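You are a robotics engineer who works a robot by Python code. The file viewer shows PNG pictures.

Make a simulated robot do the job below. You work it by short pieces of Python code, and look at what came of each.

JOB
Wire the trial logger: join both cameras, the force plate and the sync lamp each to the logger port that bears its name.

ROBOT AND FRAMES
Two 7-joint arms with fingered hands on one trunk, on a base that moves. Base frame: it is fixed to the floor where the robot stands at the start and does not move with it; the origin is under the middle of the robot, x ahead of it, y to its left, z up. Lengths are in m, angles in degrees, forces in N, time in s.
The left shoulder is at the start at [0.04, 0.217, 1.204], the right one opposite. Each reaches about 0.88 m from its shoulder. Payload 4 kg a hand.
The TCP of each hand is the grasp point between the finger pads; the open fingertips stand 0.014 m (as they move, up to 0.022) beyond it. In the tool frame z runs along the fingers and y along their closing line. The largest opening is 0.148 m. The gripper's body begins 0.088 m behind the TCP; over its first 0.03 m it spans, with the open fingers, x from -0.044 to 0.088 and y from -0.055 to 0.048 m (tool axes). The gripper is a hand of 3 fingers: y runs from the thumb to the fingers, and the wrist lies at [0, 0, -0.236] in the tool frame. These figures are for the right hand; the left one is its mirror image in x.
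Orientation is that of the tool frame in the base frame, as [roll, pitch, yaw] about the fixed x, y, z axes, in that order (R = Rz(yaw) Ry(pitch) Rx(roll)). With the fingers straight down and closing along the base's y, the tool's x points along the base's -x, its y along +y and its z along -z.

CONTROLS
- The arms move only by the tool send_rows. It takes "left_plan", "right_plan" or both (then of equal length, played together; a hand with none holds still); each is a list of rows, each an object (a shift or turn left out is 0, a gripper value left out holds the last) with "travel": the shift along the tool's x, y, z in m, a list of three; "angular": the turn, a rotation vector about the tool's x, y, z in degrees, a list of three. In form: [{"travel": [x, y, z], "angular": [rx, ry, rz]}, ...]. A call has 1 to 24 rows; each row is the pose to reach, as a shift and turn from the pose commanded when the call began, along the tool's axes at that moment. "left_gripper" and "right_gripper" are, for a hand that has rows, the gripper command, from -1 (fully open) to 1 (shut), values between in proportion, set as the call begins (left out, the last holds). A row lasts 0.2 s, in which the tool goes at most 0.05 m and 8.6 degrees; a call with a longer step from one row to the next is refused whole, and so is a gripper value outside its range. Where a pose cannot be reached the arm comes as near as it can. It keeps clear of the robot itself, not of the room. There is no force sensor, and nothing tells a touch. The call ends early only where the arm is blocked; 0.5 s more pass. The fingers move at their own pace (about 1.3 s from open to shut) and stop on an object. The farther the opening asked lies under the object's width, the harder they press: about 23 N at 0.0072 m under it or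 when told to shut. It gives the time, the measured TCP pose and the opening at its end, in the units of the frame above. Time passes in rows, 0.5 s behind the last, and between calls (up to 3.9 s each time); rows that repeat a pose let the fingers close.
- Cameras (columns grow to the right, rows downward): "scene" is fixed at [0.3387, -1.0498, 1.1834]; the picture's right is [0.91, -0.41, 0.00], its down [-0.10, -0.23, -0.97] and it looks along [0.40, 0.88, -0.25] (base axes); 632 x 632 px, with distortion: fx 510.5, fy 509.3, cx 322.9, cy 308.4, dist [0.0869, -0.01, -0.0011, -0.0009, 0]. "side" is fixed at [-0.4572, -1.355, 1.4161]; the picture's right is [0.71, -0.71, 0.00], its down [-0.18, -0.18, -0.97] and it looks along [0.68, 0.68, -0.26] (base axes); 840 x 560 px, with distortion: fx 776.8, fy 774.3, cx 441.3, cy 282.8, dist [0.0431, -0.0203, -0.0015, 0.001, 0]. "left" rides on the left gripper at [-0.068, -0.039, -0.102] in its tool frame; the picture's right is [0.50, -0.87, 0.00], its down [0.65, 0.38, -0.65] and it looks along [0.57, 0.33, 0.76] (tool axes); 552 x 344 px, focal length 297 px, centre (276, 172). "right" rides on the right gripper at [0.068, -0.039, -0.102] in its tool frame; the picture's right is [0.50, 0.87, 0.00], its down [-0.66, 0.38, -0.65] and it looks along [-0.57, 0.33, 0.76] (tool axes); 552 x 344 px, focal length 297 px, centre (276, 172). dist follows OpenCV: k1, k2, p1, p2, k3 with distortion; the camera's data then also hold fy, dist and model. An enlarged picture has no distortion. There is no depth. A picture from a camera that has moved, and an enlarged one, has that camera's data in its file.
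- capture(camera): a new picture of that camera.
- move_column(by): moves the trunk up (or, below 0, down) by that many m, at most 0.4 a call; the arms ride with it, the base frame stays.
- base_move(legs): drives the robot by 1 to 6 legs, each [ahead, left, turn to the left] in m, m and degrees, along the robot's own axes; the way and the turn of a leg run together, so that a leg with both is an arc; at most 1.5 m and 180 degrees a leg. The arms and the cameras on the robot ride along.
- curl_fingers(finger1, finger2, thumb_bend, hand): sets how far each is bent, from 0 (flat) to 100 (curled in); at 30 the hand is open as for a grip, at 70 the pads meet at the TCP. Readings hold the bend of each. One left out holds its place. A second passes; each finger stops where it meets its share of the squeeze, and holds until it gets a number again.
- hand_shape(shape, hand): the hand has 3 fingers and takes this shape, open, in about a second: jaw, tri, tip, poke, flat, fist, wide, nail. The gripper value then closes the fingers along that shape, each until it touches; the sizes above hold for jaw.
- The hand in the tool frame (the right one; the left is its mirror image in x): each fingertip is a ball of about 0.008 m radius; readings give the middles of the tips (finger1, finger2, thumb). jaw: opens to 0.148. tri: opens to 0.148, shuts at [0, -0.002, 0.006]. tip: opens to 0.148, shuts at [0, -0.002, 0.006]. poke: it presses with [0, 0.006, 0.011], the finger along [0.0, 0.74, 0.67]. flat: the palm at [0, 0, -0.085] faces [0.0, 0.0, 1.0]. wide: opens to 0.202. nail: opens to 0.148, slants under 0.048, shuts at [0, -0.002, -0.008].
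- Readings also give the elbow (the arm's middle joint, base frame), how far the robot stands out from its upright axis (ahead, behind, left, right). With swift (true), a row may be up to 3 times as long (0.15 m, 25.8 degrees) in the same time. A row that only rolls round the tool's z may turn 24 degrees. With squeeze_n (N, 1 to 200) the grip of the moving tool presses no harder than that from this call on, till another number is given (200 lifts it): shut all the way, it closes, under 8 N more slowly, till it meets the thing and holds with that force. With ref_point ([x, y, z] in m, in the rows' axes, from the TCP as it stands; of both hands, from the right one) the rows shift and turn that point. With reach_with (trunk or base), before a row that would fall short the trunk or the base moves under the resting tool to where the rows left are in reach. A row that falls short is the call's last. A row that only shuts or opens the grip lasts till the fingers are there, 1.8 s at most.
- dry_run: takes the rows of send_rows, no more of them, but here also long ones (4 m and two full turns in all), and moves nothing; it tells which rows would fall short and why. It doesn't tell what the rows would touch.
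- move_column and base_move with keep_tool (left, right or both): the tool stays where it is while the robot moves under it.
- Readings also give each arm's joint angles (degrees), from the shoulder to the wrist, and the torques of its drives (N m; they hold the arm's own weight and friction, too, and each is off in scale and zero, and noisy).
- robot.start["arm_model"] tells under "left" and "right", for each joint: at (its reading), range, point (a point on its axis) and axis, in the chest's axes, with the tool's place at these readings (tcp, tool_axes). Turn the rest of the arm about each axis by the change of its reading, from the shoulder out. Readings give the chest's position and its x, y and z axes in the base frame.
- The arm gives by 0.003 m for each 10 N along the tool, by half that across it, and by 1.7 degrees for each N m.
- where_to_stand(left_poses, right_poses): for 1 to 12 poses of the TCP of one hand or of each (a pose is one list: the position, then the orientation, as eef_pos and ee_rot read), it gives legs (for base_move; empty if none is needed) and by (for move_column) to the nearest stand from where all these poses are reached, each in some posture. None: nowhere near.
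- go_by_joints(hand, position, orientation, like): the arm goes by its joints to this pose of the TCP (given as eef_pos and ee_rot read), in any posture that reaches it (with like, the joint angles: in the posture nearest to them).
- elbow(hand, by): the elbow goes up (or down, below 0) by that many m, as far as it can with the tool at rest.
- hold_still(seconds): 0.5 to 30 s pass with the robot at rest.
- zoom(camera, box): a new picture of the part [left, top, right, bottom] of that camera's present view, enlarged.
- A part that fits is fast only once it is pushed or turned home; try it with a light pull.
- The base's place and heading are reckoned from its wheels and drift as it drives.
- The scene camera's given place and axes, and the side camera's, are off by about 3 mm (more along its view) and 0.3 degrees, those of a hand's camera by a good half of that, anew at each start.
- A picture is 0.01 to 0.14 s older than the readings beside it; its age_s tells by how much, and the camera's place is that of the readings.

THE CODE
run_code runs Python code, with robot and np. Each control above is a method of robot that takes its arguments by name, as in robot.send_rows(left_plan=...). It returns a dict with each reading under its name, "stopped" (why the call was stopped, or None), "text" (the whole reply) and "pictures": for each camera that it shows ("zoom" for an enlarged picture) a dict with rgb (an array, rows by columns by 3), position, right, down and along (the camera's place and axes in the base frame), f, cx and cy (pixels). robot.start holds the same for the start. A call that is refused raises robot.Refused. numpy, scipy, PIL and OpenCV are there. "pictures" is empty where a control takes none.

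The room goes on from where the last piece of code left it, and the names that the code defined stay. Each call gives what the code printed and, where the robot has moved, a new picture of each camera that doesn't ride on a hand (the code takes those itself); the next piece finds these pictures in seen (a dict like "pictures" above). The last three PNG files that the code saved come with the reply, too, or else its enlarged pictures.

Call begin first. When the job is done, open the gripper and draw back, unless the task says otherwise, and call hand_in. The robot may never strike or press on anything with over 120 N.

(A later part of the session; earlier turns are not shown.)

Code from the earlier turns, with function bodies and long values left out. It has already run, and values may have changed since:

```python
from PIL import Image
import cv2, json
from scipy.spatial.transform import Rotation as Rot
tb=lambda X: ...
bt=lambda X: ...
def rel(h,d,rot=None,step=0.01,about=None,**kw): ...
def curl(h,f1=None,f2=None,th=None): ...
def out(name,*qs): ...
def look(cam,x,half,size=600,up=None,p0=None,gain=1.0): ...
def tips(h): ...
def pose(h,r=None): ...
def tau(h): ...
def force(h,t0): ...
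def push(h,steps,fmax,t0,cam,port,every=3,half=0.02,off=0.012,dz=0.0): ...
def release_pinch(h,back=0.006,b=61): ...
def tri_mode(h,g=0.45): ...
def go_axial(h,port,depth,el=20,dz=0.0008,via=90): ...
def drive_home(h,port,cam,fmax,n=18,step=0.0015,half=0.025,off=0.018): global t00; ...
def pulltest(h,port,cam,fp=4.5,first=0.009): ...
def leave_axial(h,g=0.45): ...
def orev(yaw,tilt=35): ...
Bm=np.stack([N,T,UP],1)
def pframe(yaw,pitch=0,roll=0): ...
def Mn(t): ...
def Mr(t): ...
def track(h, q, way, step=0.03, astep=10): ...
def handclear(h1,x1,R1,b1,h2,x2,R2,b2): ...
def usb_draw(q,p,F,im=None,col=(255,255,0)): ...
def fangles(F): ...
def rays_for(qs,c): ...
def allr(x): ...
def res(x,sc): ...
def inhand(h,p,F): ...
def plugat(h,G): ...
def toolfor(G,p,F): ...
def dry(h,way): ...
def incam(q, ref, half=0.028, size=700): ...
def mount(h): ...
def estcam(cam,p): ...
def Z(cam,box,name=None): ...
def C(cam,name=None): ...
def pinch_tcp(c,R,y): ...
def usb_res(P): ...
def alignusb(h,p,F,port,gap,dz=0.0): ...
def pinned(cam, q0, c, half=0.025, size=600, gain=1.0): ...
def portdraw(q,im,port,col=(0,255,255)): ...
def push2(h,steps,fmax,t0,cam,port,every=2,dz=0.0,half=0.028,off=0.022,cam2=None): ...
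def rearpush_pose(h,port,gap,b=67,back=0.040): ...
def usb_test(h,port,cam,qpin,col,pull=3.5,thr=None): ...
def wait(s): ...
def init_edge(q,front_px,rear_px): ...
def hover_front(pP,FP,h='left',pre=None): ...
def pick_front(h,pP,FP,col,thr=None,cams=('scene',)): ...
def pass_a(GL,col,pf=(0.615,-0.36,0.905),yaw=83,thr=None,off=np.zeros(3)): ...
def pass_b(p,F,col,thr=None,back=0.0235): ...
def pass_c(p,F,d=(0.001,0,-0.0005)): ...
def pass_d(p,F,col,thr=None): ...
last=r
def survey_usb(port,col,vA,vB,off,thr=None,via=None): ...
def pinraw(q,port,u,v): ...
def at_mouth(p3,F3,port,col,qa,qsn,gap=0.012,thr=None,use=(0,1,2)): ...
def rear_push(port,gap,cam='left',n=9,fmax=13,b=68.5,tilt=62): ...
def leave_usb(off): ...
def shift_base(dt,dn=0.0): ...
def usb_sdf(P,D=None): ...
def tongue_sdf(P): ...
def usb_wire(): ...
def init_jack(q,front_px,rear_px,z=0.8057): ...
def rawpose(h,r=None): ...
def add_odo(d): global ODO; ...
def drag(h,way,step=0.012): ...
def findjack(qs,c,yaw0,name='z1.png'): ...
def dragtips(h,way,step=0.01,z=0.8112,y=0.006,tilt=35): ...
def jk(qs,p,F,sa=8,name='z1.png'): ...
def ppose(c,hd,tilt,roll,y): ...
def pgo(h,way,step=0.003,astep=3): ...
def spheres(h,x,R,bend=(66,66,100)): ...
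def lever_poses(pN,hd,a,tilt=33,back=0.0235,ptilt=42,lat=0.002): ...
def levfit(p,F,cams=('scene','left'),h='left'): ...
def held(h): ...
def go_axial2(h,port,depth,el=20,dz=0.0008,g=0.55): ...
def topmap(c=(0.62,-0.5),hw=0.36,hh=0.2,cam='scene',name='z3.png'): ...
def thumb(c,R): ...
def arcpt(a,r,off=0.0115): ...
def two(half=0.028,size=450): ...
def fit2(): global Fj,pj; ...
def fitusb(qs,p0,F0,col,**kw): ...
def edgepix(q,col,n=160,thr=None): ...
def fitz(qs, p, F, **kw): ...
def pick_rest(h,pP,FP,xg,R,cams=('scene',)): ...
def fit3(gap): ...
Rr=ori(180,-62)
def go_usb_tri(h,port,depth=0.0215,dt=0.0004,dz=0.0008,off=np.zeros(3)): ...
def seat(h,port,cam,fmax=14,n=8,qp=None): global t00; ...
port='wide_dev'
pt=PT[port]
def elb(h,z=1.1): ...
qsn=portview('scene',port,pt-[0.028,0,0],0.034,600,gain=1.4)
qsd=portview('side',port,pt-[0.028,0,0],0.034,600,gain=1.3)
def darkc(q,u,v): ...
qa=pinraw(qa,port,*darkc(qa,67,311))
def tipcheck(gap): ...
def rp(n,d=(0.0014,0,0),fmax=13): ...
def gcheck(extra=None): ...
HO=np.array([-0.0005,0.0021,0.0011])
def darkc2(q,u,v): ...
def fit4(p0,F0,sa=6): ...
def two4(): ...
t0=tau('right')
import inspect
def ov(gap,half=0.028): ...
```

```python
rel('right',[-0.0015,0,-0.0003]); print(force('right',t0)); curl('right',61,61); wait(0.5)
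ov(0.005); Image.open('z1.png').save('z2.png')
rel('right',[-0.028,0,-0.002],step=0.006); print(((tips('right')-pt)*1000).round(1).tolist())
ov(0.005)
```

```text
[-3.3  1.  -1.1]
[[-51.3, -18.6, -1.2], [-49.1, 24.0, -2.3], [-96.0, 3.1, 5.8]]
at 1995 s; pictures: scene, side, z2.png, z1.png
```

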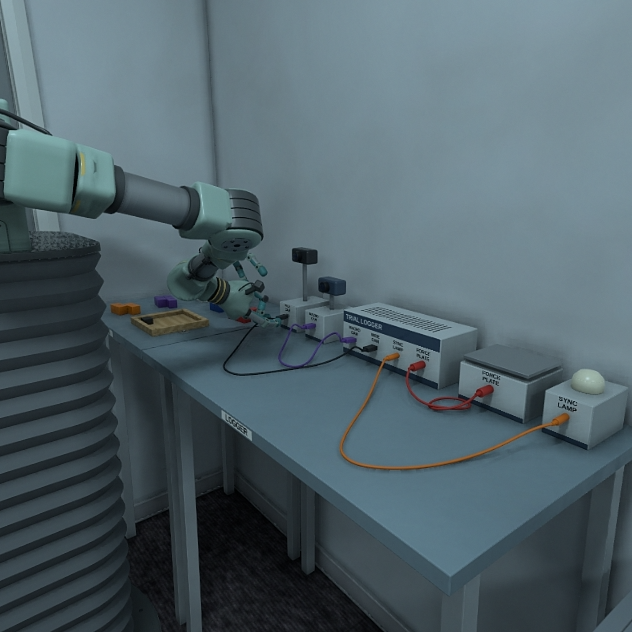

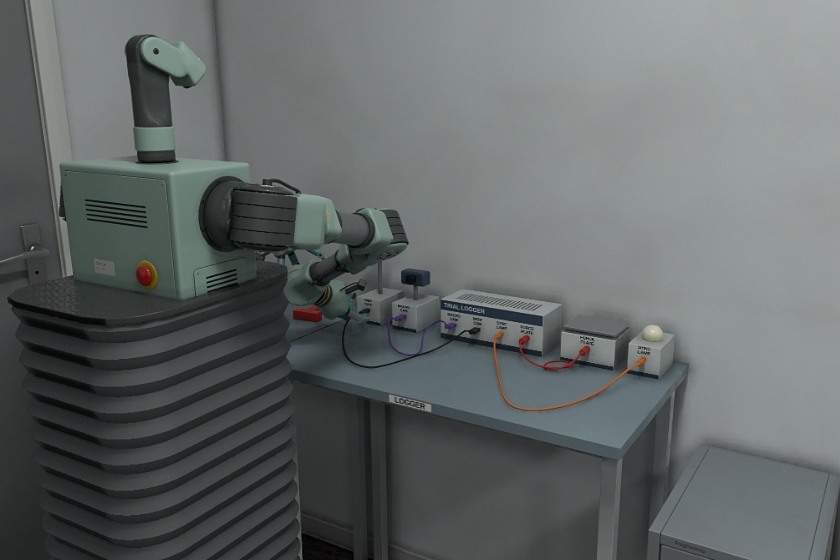

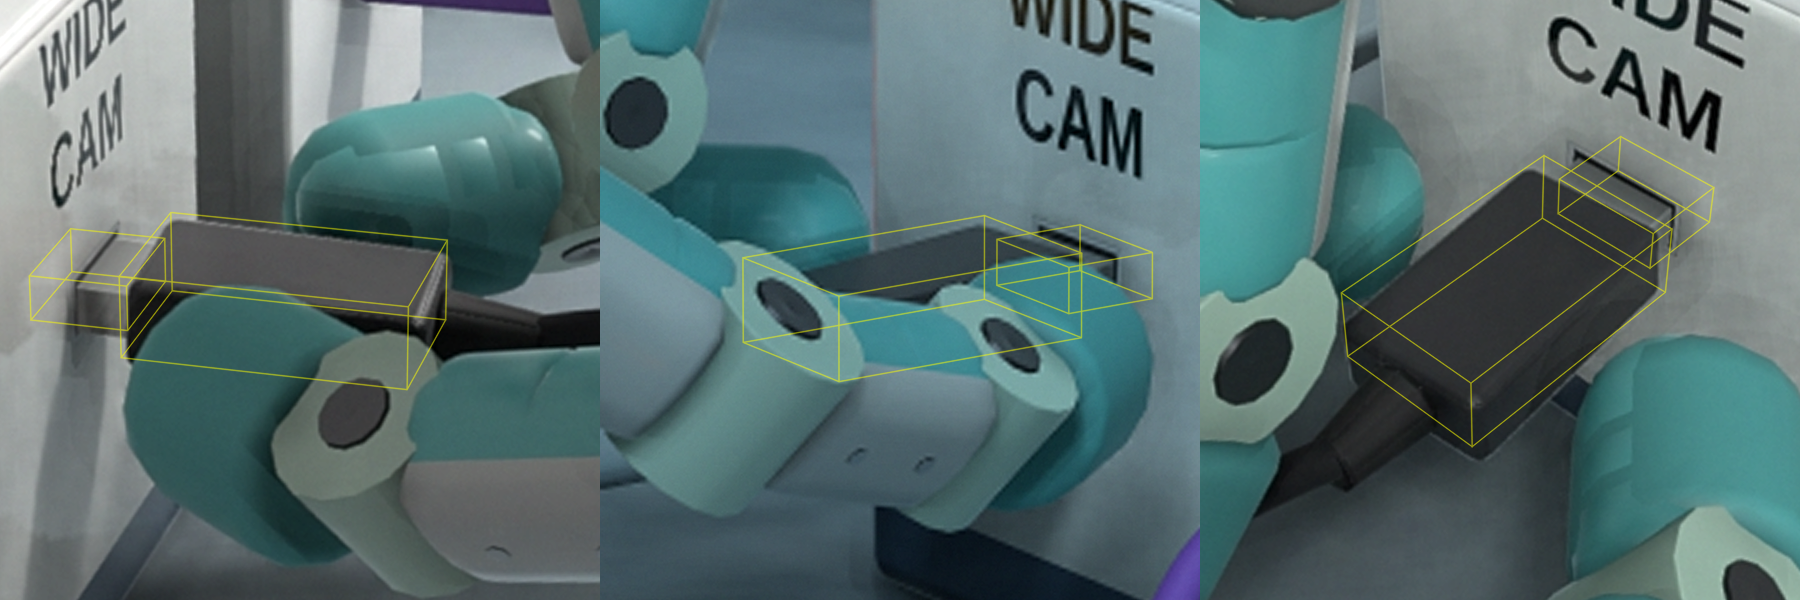

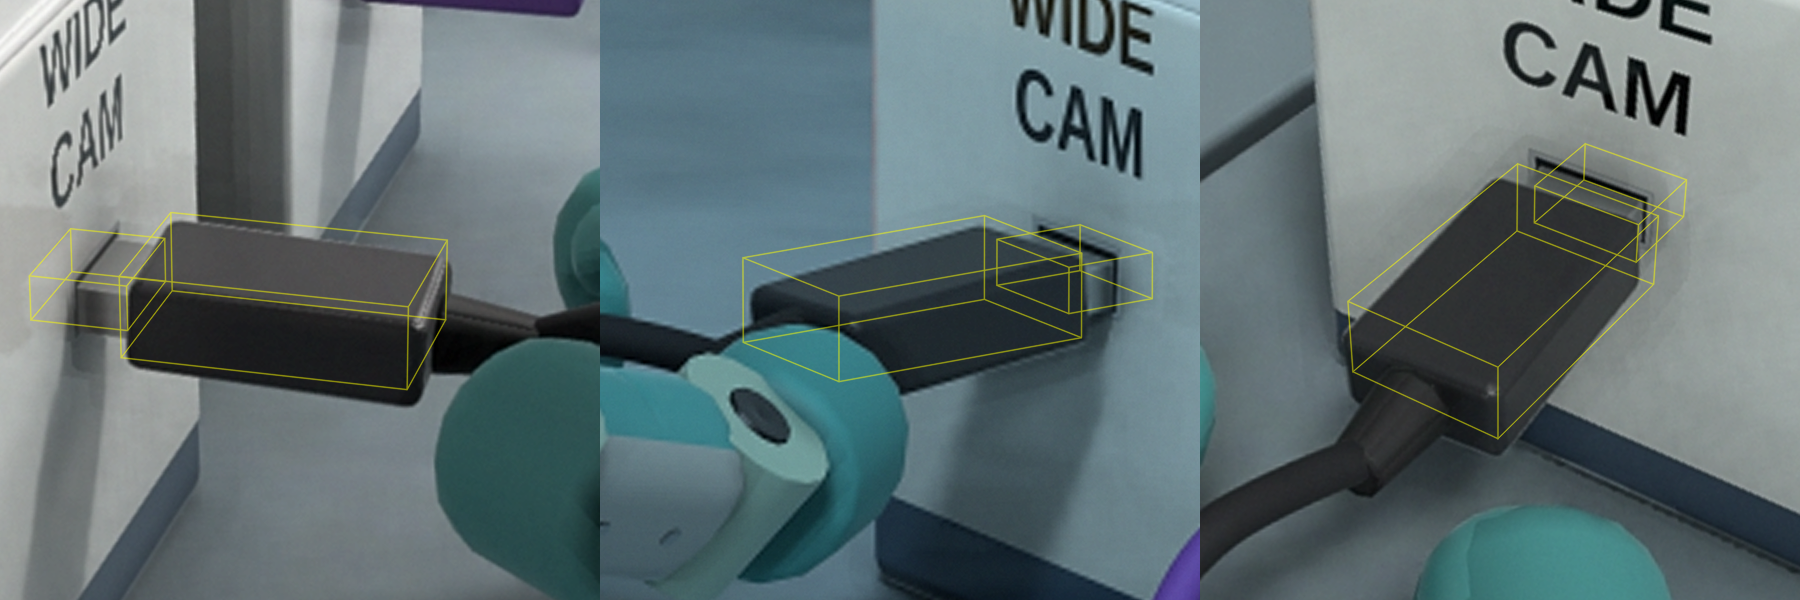

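```python
print(Bm.round(3))
p,F=fit4(pt-[0.0054,0,0.0006],Rot.from_rotvec(bt([0,np.radians(-3),0])).as_matrix()@Bm,sa=4)
print(fangles(F), ((p-0.030*tb(F[:,0])-pt)*1000).round(1), tb(F.T).round(3))
```

```text
[[ 0.97  -0.244  0.   ]
 [ 0.244  0.97   0.   ]
 [ 0.     0.     1.   ]]
face [ 0.7751 -0.0719  0.8399] ypr [3.3, 4.0, -0.8] inl [164, 196, 218] shifts [ 0.1 -0.4 -0.3  0.   3.9  1.3]
face rel [-5.1 -0.3 -0.5] tips [[-46.8, -17.7, 1.2], [-42.2, 24.7, 0.3]]
(np.float64(3.3), np.float64(4.0), np.float64(-0.8)) [-35.   -2.1  -2.5] [[ 0.996  0.058  0.069]
 [-0.057  0.998 -0.014]
 [-0.07   0.01   0.998]]
at 1995 s; pictures: z1.png
```

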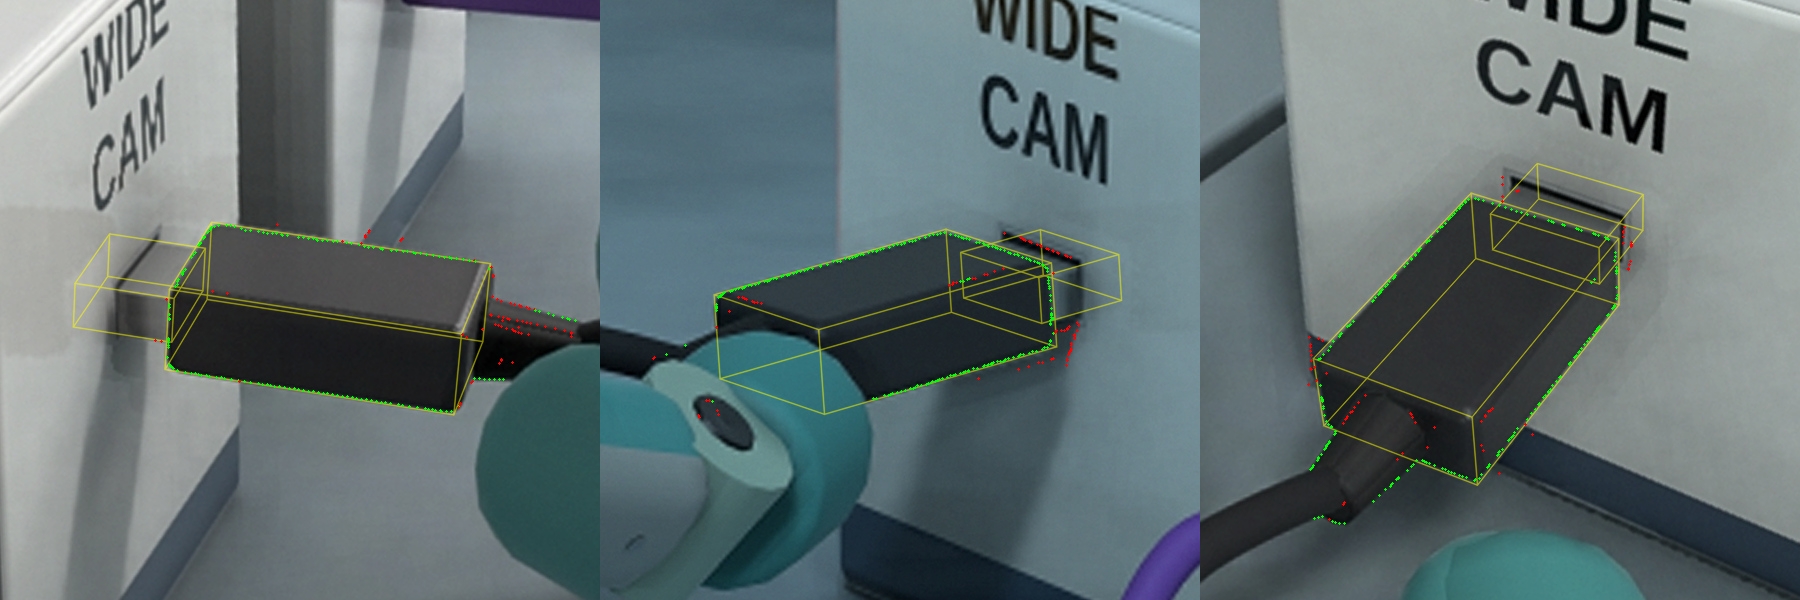

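```python
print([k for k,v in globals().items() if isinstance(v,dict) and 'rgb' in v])
import os,glob,time
print(sorted([(round(os.path.getmtime(f)-time.time()),f) for f in glob.glob('*.png')]))
out('z1.png',*[cv2.resize(q['rgb'],(600,600)) for q in (qa,qsn,qsd)])
```

```text
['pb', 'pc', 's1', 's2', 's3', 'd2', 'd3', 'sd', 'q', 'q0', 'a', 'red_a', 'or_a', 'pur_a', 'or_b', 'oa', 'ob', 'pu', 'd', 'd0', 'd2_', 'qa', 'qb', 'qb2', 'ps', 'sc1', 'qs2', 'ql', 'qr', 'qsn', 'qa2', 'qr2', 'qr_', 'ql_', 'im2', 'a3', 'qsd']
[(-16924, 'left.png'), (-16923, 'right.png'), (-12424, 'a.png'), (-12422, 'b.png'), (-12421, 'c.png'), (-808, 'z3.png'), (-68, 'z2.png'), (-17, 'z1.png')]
at 1995 s; pictures: z1.png
```

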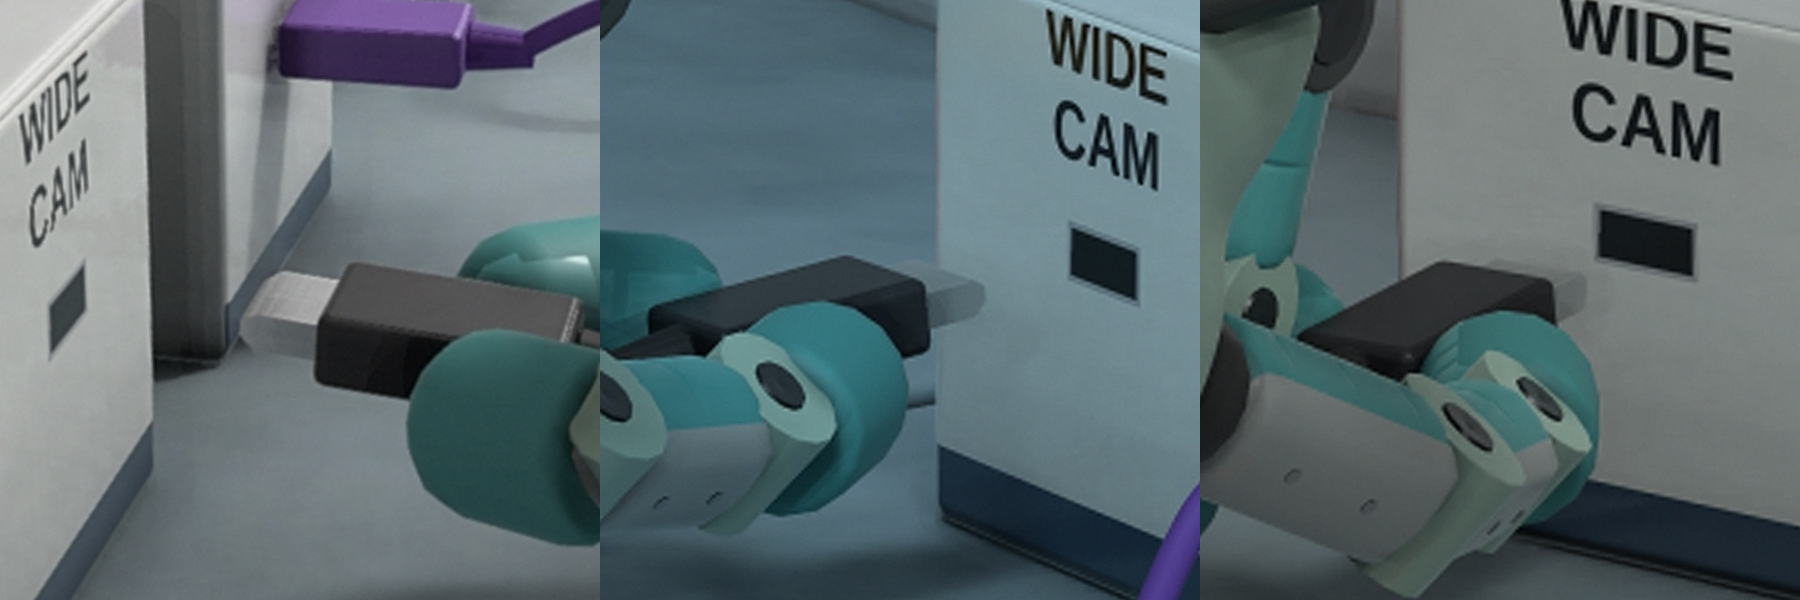

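```python
gap=0.0051
xr=pinch_tcp(pt+HO-[gap+0.0385,0,0],Rr,0.0053); print(xr, tb(pose('right')[0]))
xr=np.array([xr[0]-0.001,-0.0700,0.8485])
rel('right',xr-tb(pose('right')[0]),step=0.004); curl('right',68.6,68.6); wait(0.6); t0=tau('right')
print(((tips('right')-pt-HO)*1000).round(1).tolist(), last['right_fingertips'], tb(rawpose('right')[0]).round(4))
tipcheck(gap)
```

```text
[ 0.7333 -0.0695  0.8489] [ 0.7305 -0.0691  0.8525]
[[-44.7, -10.7, -0.7], [-45.4, 9.9, -0.4], [-96.6, -0.4, 2.4]] [[0.0102, 0.0056, 0.006], [-0.0104, 0.0056, 0.0053], [-0.0001, 0.0272, -0.0413]] [ 0.7328 -0.0712  0.8481]
[[415. 353.]
 [452. 273.]]
at 1997 s; pictures: scene, side, z1.png
```

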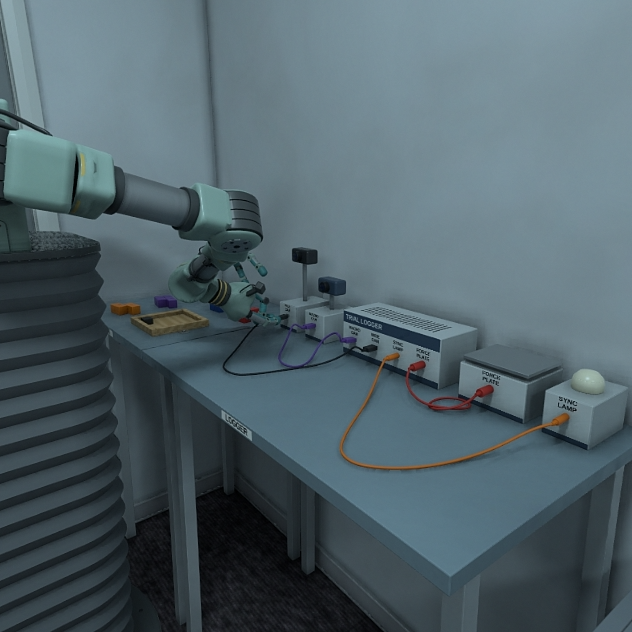

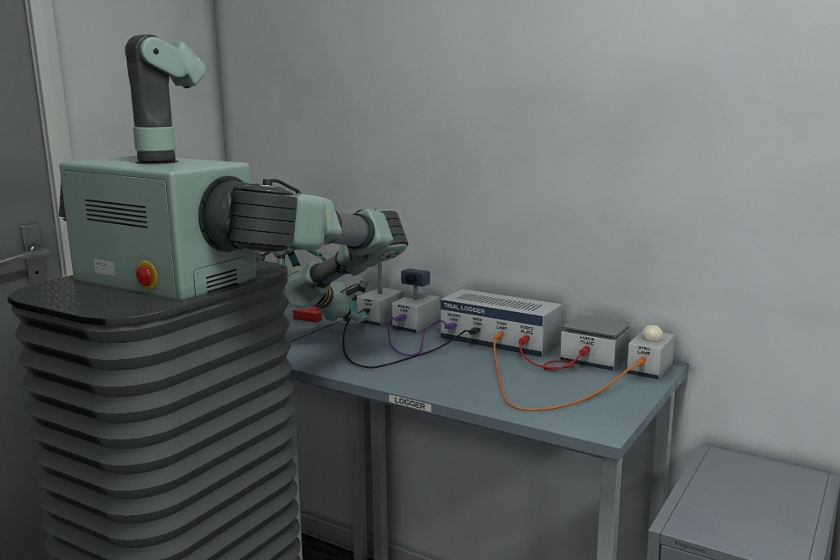

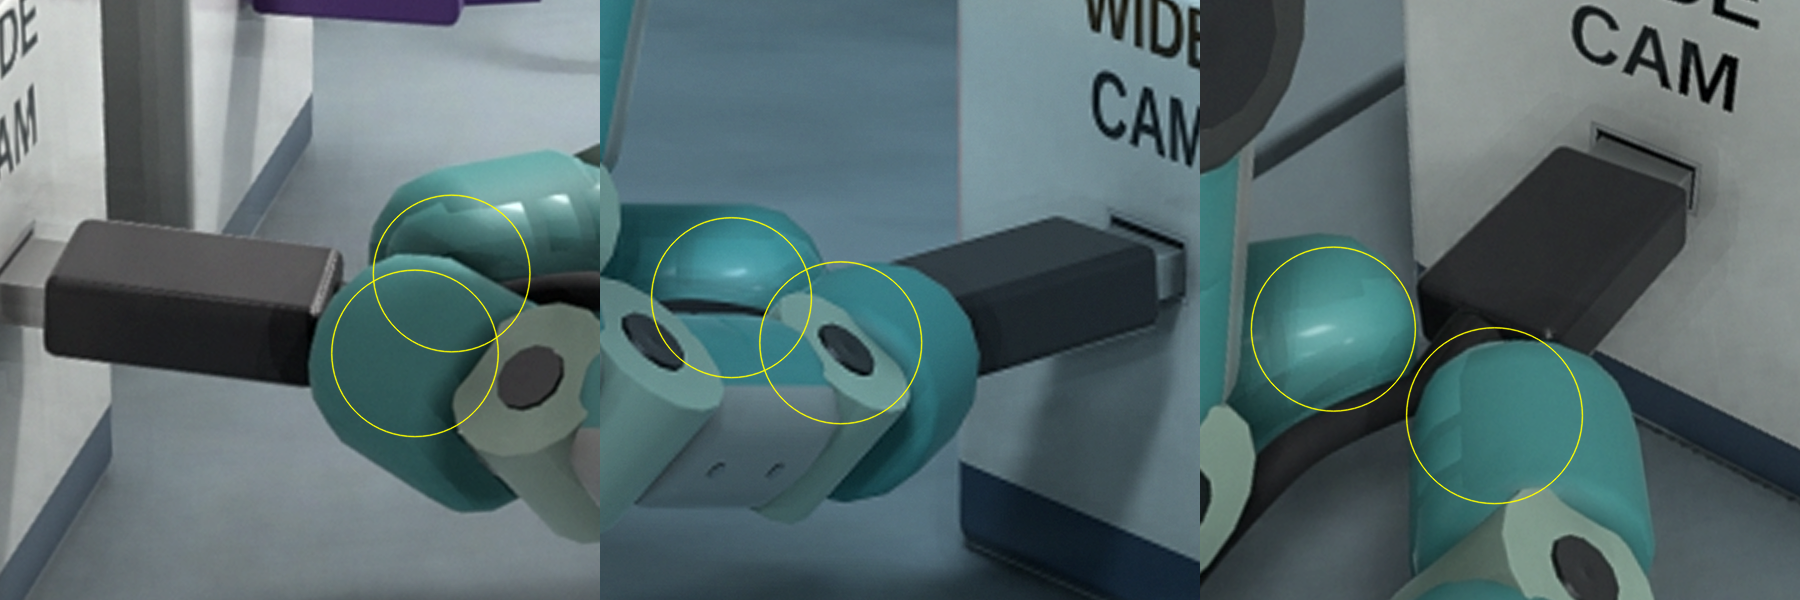

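```python
def rp2(n,d=(0.0012,0,0.0003),fmax=13,gap=0.005):
    ims=[]
    for i in range(n):
        rel('right',list(d)); F=force('right',t0); print(i,F,tb(rawpose('right')[0]).round(4),tb(pose('right')[0]).round(4),last['right_fingertips'][:2])
        c=pt-[0.02,0,0]
        ims.append(np.vstack([usb_draw(pinned('left',qa,c,0.028,450,gain=1.4),pt-[gap,0,0],Bm),look('right',c+HO,0.028,450,gain=1.4)['rgb']]))
        if F[0]<-fmax: break
    out('z1.png',*ims[-4:])
rp2(3,d=(0.0012,0,0.0002))
```

```text
0 [-0.5 -0.7  0.2] [ 0.7343 -0.0704  0.8483] [ 0.7335 -0.07    0.8487] [[0.0102, 0.0056, 0.006], [-0.0104, 0.0056, 0.0053]]
1 [-2.4 -0.3  0.9] [ 0.7357 -0.0716  0.8484] [ 0.7347 -0.07    0.8489] [[0.0102, 0.0056, 0.006], [-0.0104, 0.0056, 0.0053]]
2 [-1.4  0.2 -0.1] [ 0.7357 -0.072   0.8481] [ 0.7359 -0.07    0.8491] [[0.0114, 0.0061, 0.0057], [-0.0104, 0.0056, 0.0053]]
at 2000 s; pictures: scene, side, z1.png
```

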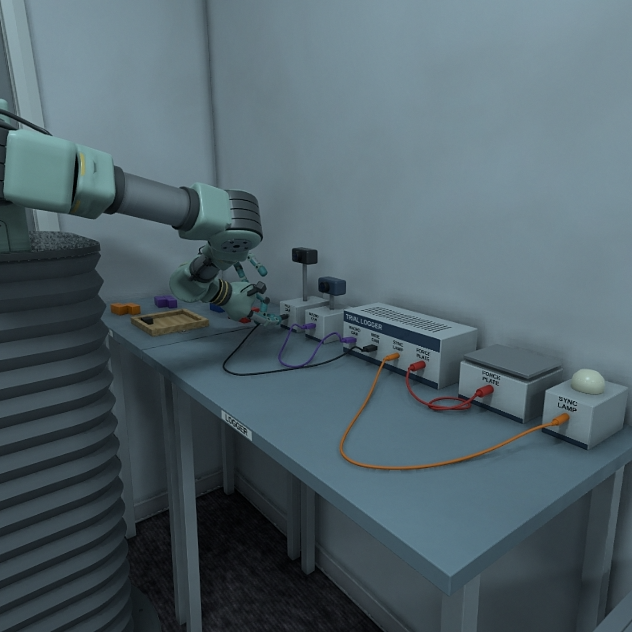

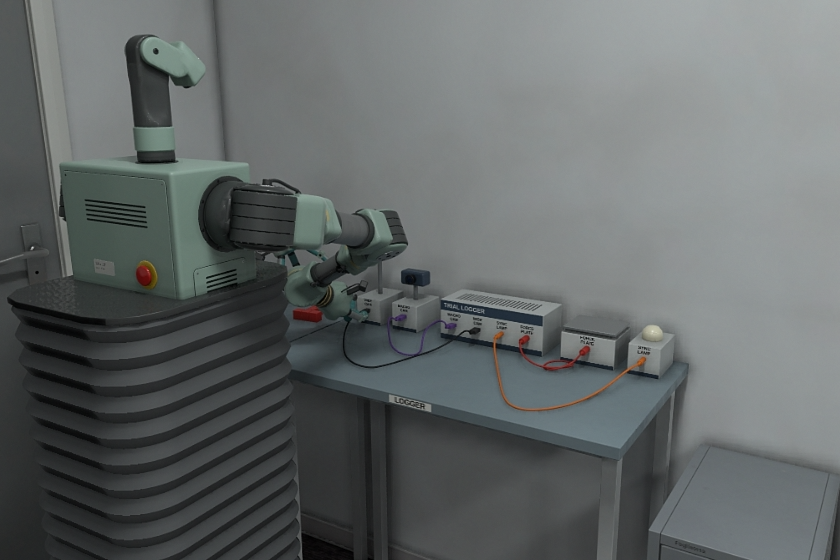

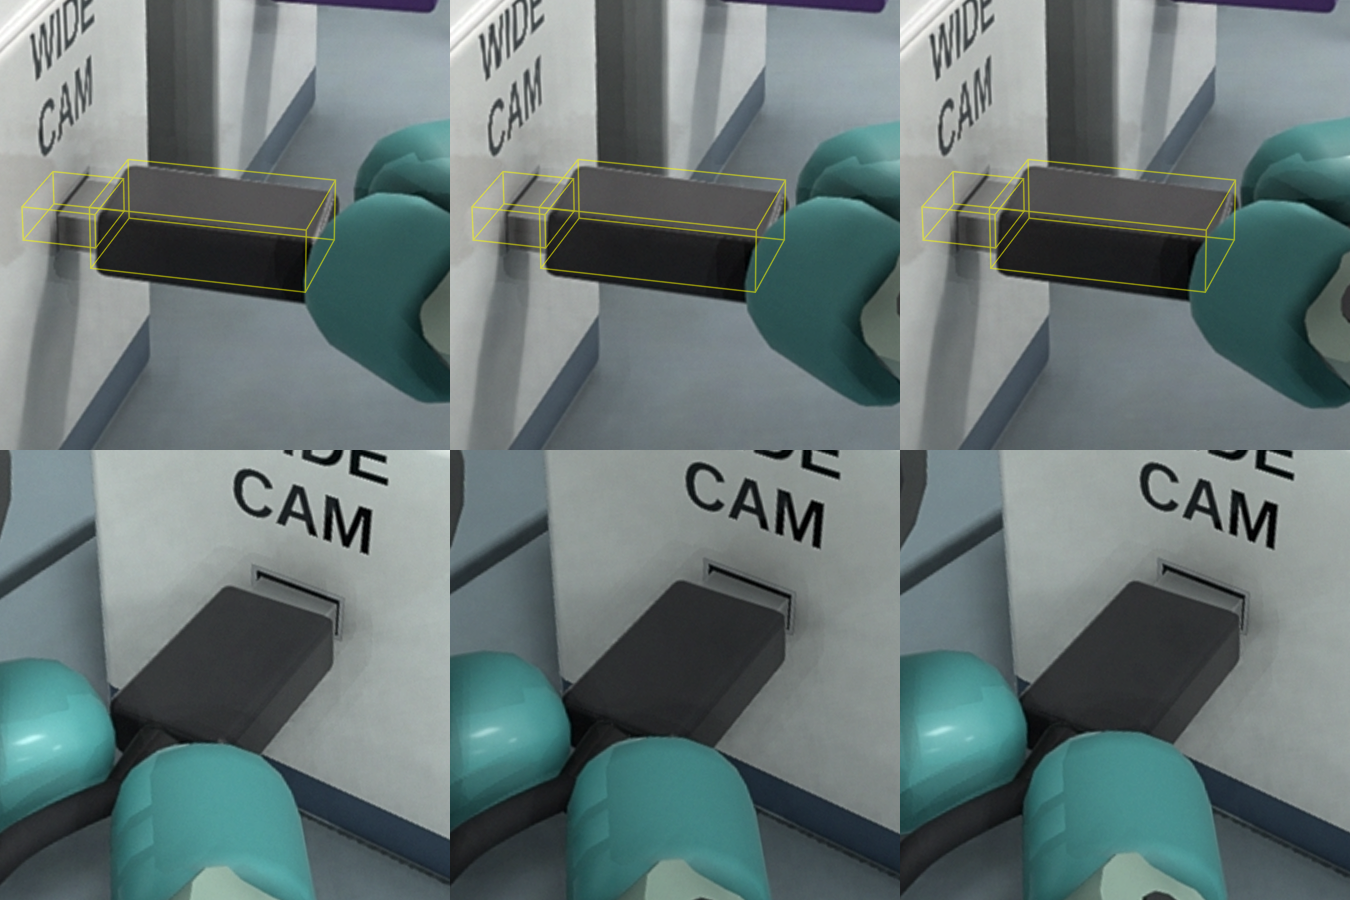

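```python
rp2(3,d=(0.0012,0,0.0003))
```

```text
0 [-1.3  1.2 -1.2] [ 0.7357 -0.072   0.8483] [ 0.7371 -0.07    0.8494] [[0.0103, 0.005, 0.0067], [-0.0116, 0.0052, 0.0062]]
1 [-5.1  0.1  0.3] [ 0.736  -0.0716  0.8483] [ 0.7383 -0.07    0.8497] [[0.0099, 0.0058, 0.0064], [-0.0107, 0.0058, 0.0073]]
2 [-4.6  0.2 -0.5] [ 0.738  -0.0705  0.8486] [ 0.7395 -0.07    0.85  ] [[0.0121, 0.0059, 0.0056], [-0.0096, 0.0074, 0.005]]
at 2002 s; pictures: scene, side, z1.png
```

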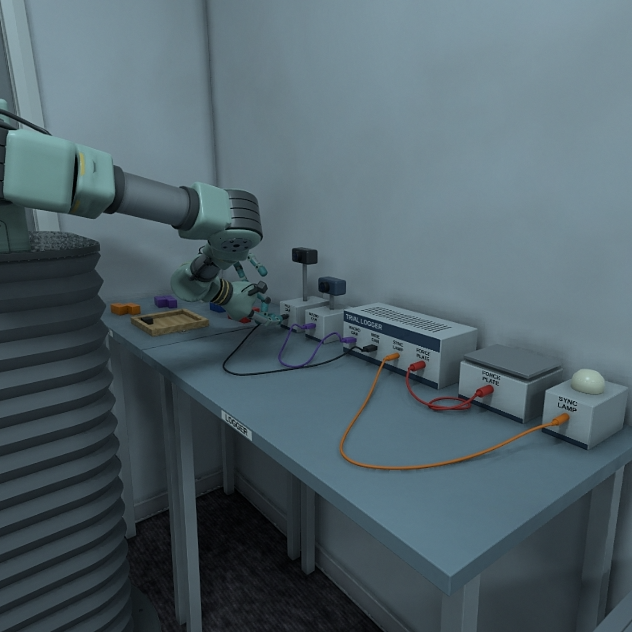

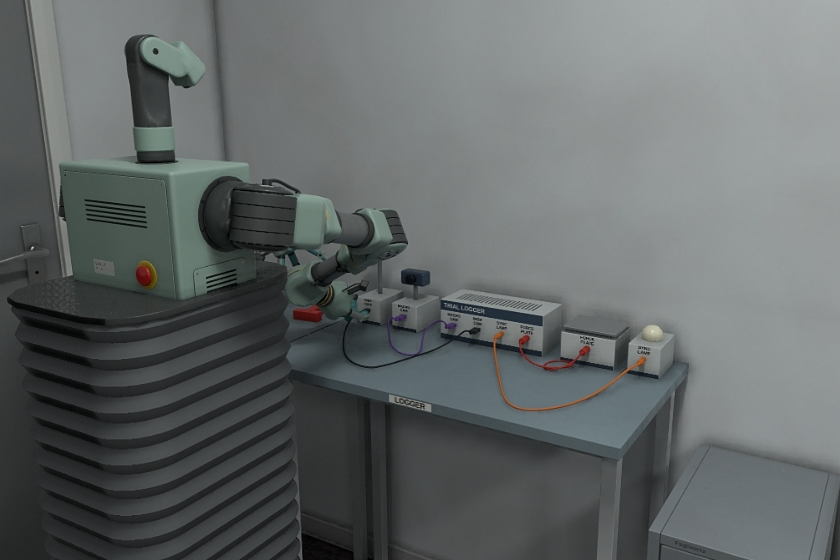

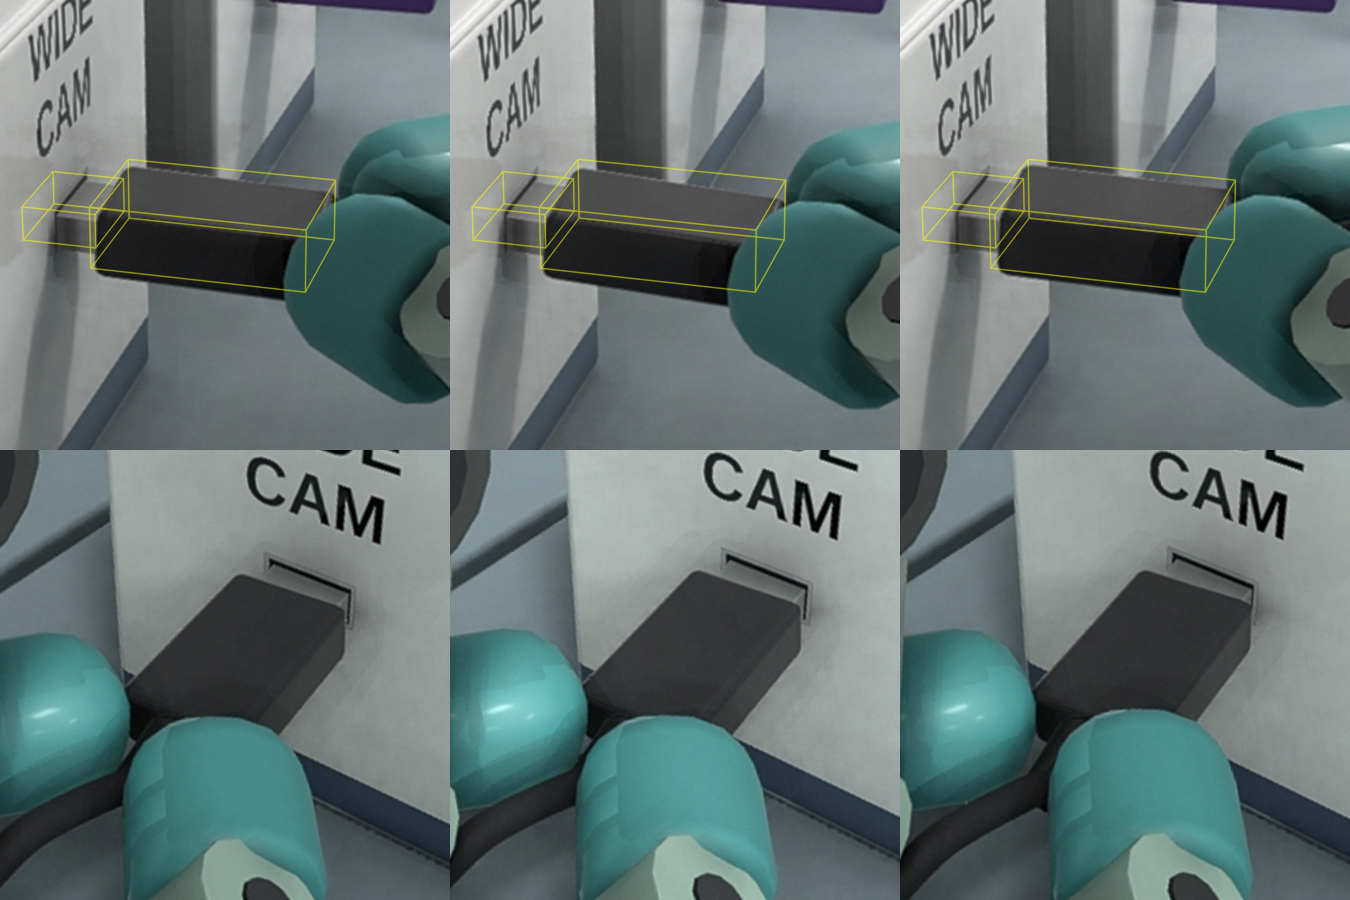

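```python
p,F=fit4(pt-[0.0051,0.0004,0.0005],pframe(6,3,0),sa=5)
print(fangles(F), ((p-0.030*tb(F[:,0])-pt)*1000).round(1))
```

```text
face [ 0.7755 -0.0719  0.8395] ypr [7.1, 3.9, -0.4] inl [212, 190, 251] shifts [-0.2 -0.1 -0.2  0.1  1.9  3.4]
face rel [-4.7 -0.3 -0.8] tips [[-34.4, -8.2, 3.8], [-33.0, 13.5, 2.8]]
(np.float64(7.1), np.float64(3.9), np.float64(-0.4)) [-34.4  -4.   -2.8]
at 2002 s; pictures: z1.png
```

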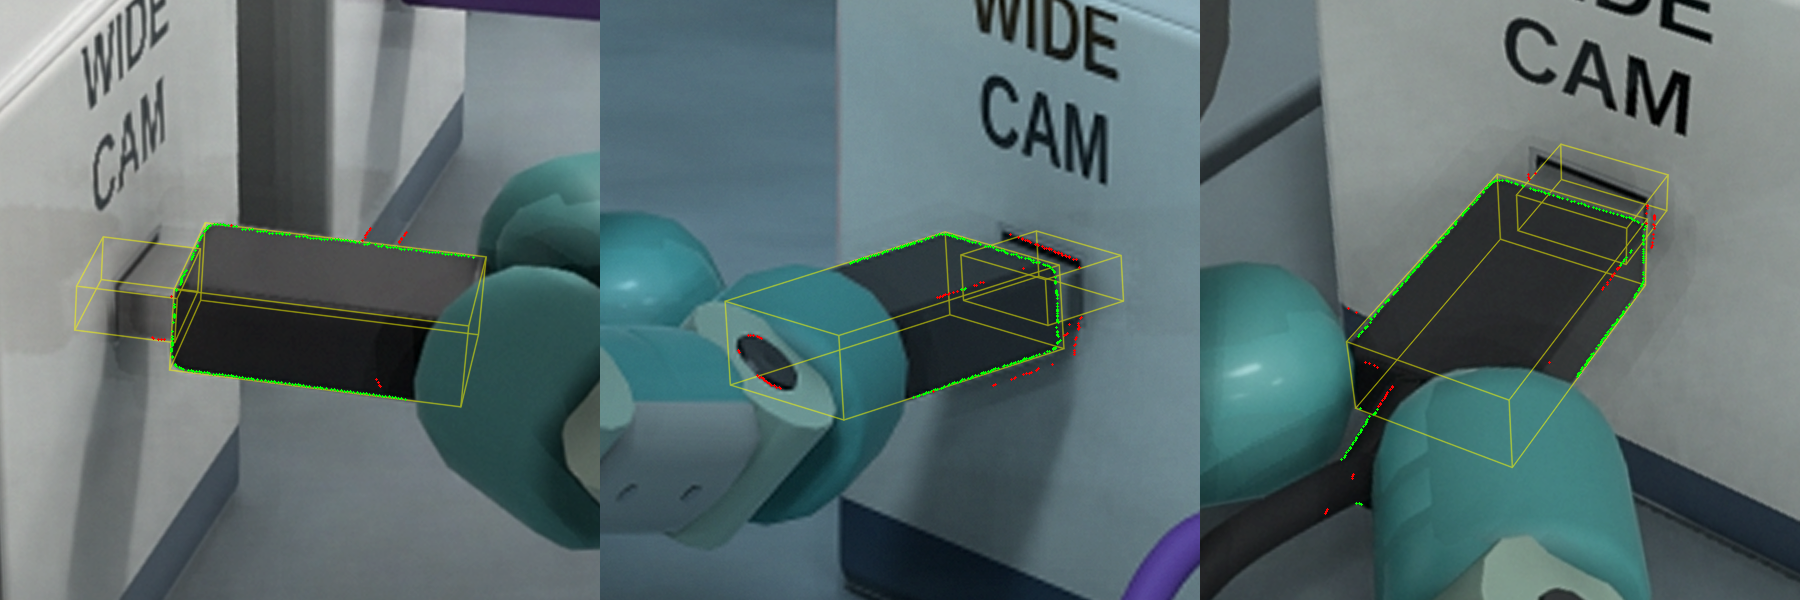

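```python
rp2(3,d=(0.0002,0.001,0.0005))
```

```text
0 [-7.2 -0.9 -1. ] [ 0.7374 -0.0703  0.8494] [ 0.7397 -0.069   0.8505] [[0.0124, 0.0051, 0.0065], [-0.0105, 0.0057, 0.0045]]
1 [-8.2 -2.1  0.6] [ 0.7376 -0.0685  0.8505] [ 0.7399 -0.068   0.851 ] [[0.0079, 0.008, 0.0064], [-0.0137, 0.0071, 0.0083]]
2 [-7.2 -1.1 -1.4] [ 0.7358 -0.068   0.8504] [ 0.7401 -0.067   0.8515] [[0.0087, 0.006, 0.0058], [-0.013, 0.0043, 0.0068]]
at 2004 s; pictures: scene, side, z1.png
```

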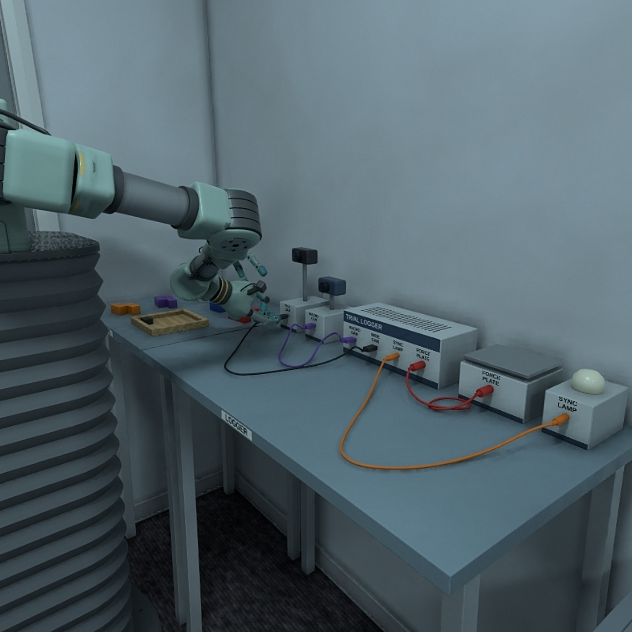

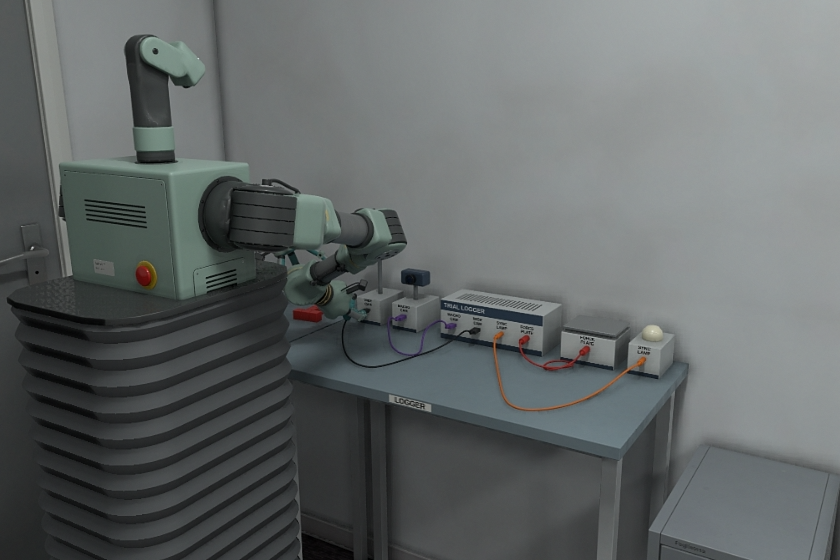

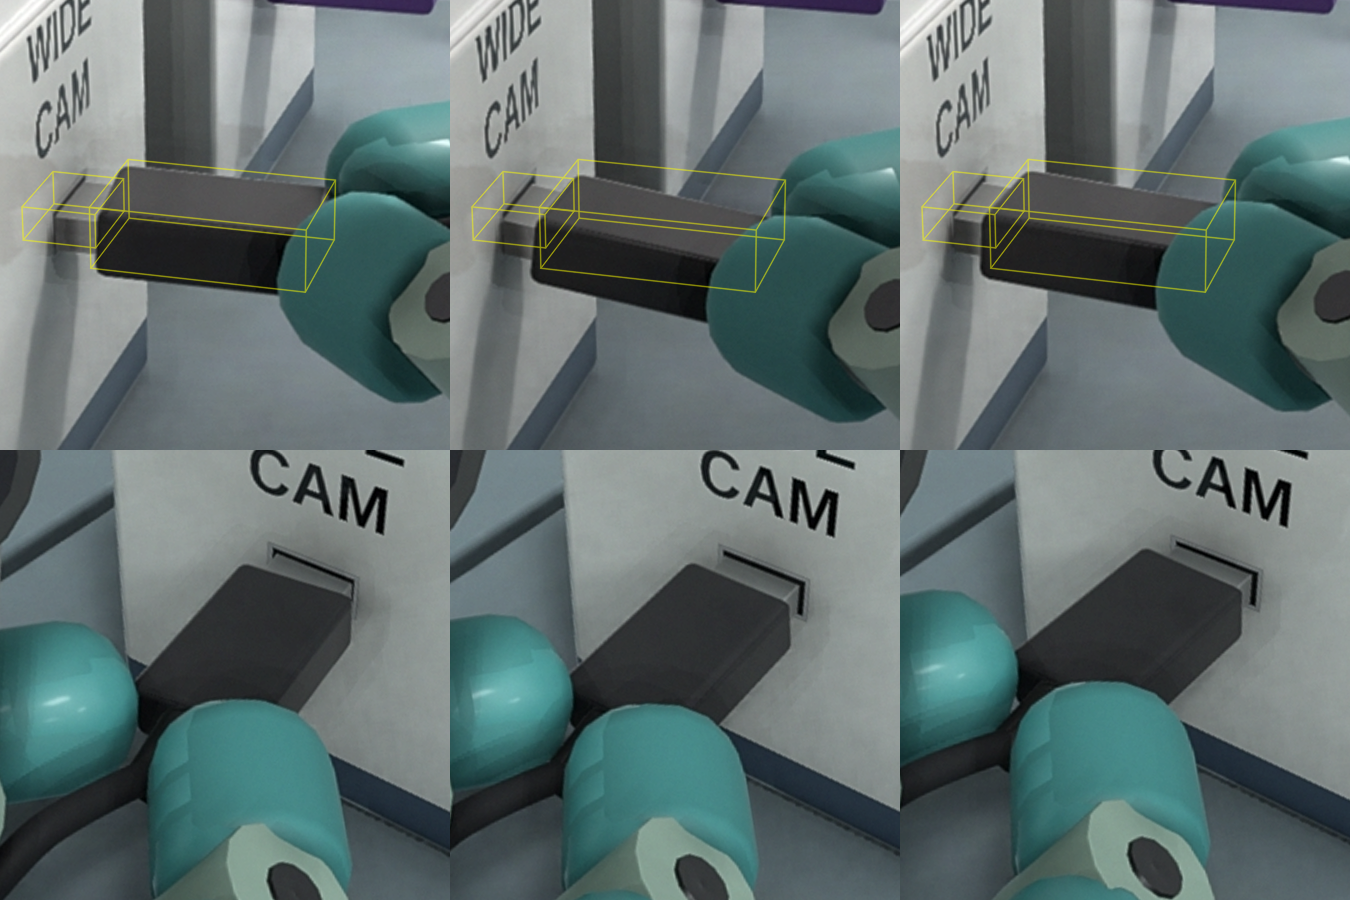

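```python
p,F=fit4(pt-[0.0045,-0.0006,0.0005],pframe(-5,2,0),sa=5)
print(fangles(F), ((p-0.030*tb(F[:,0])-pt)*1000).round(1))
```

```text
face [ 0.78   -0.0707  0.8398] ypr [-2.1, 2.6, 0.8] inl [173, 184, 267] shifts [ 0.2 -0.4 -0.2  0.   3.6  2.7]
face rel [-0.3  0.8 -0.5] tips [[-36.6, -8.4, 4.4], [-35.7, 13.4, 5.1]]
(np.float64(-2.1), np.float64(2.6), np.float64(0.8)) [-30.2   2.   -1.9]
at 2004 s; pictures: z1.png
```

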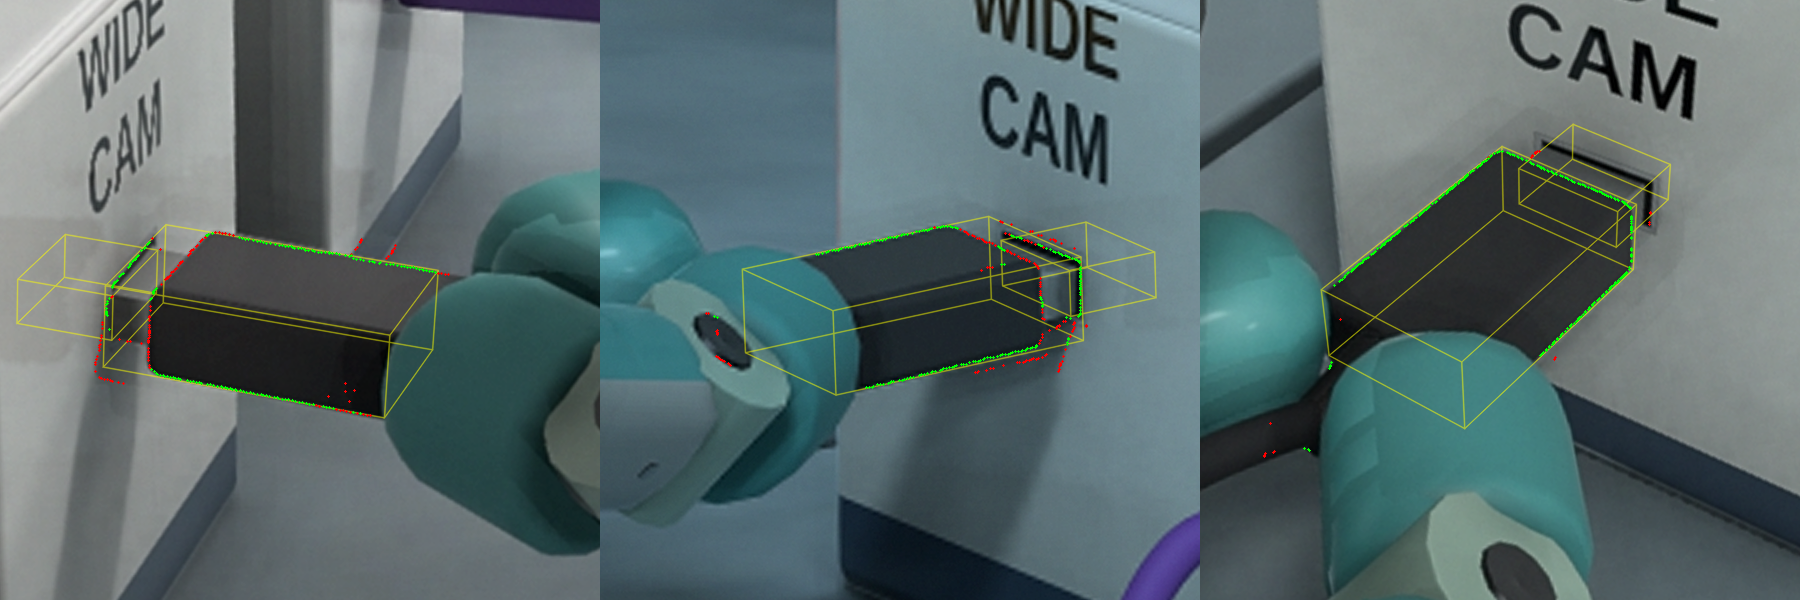

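```python
rp2(2,d=(0.0012,-0.0003,0.0004),gap=0.0043)
```

```text
0 [-8.8 -1.1  0.8] [ 0.7396 -0.0678  0.8513] [ 0.7413 -0.0673  0.8519] [[0.0146, 0.0084, 0.0068], [-0.0075, 0.0073, 0.0048]]
1 [-6.5  0.1  0. ] [ 0.7406 -0.0672  0.8516] [ 0.7425 -0.0676  0.8523] [[0.0047, 0.009, 0.0034], [-0.0183, 0.0062, 0.0076]]
at 2006 s; pictures: scene, side, z1.png
```

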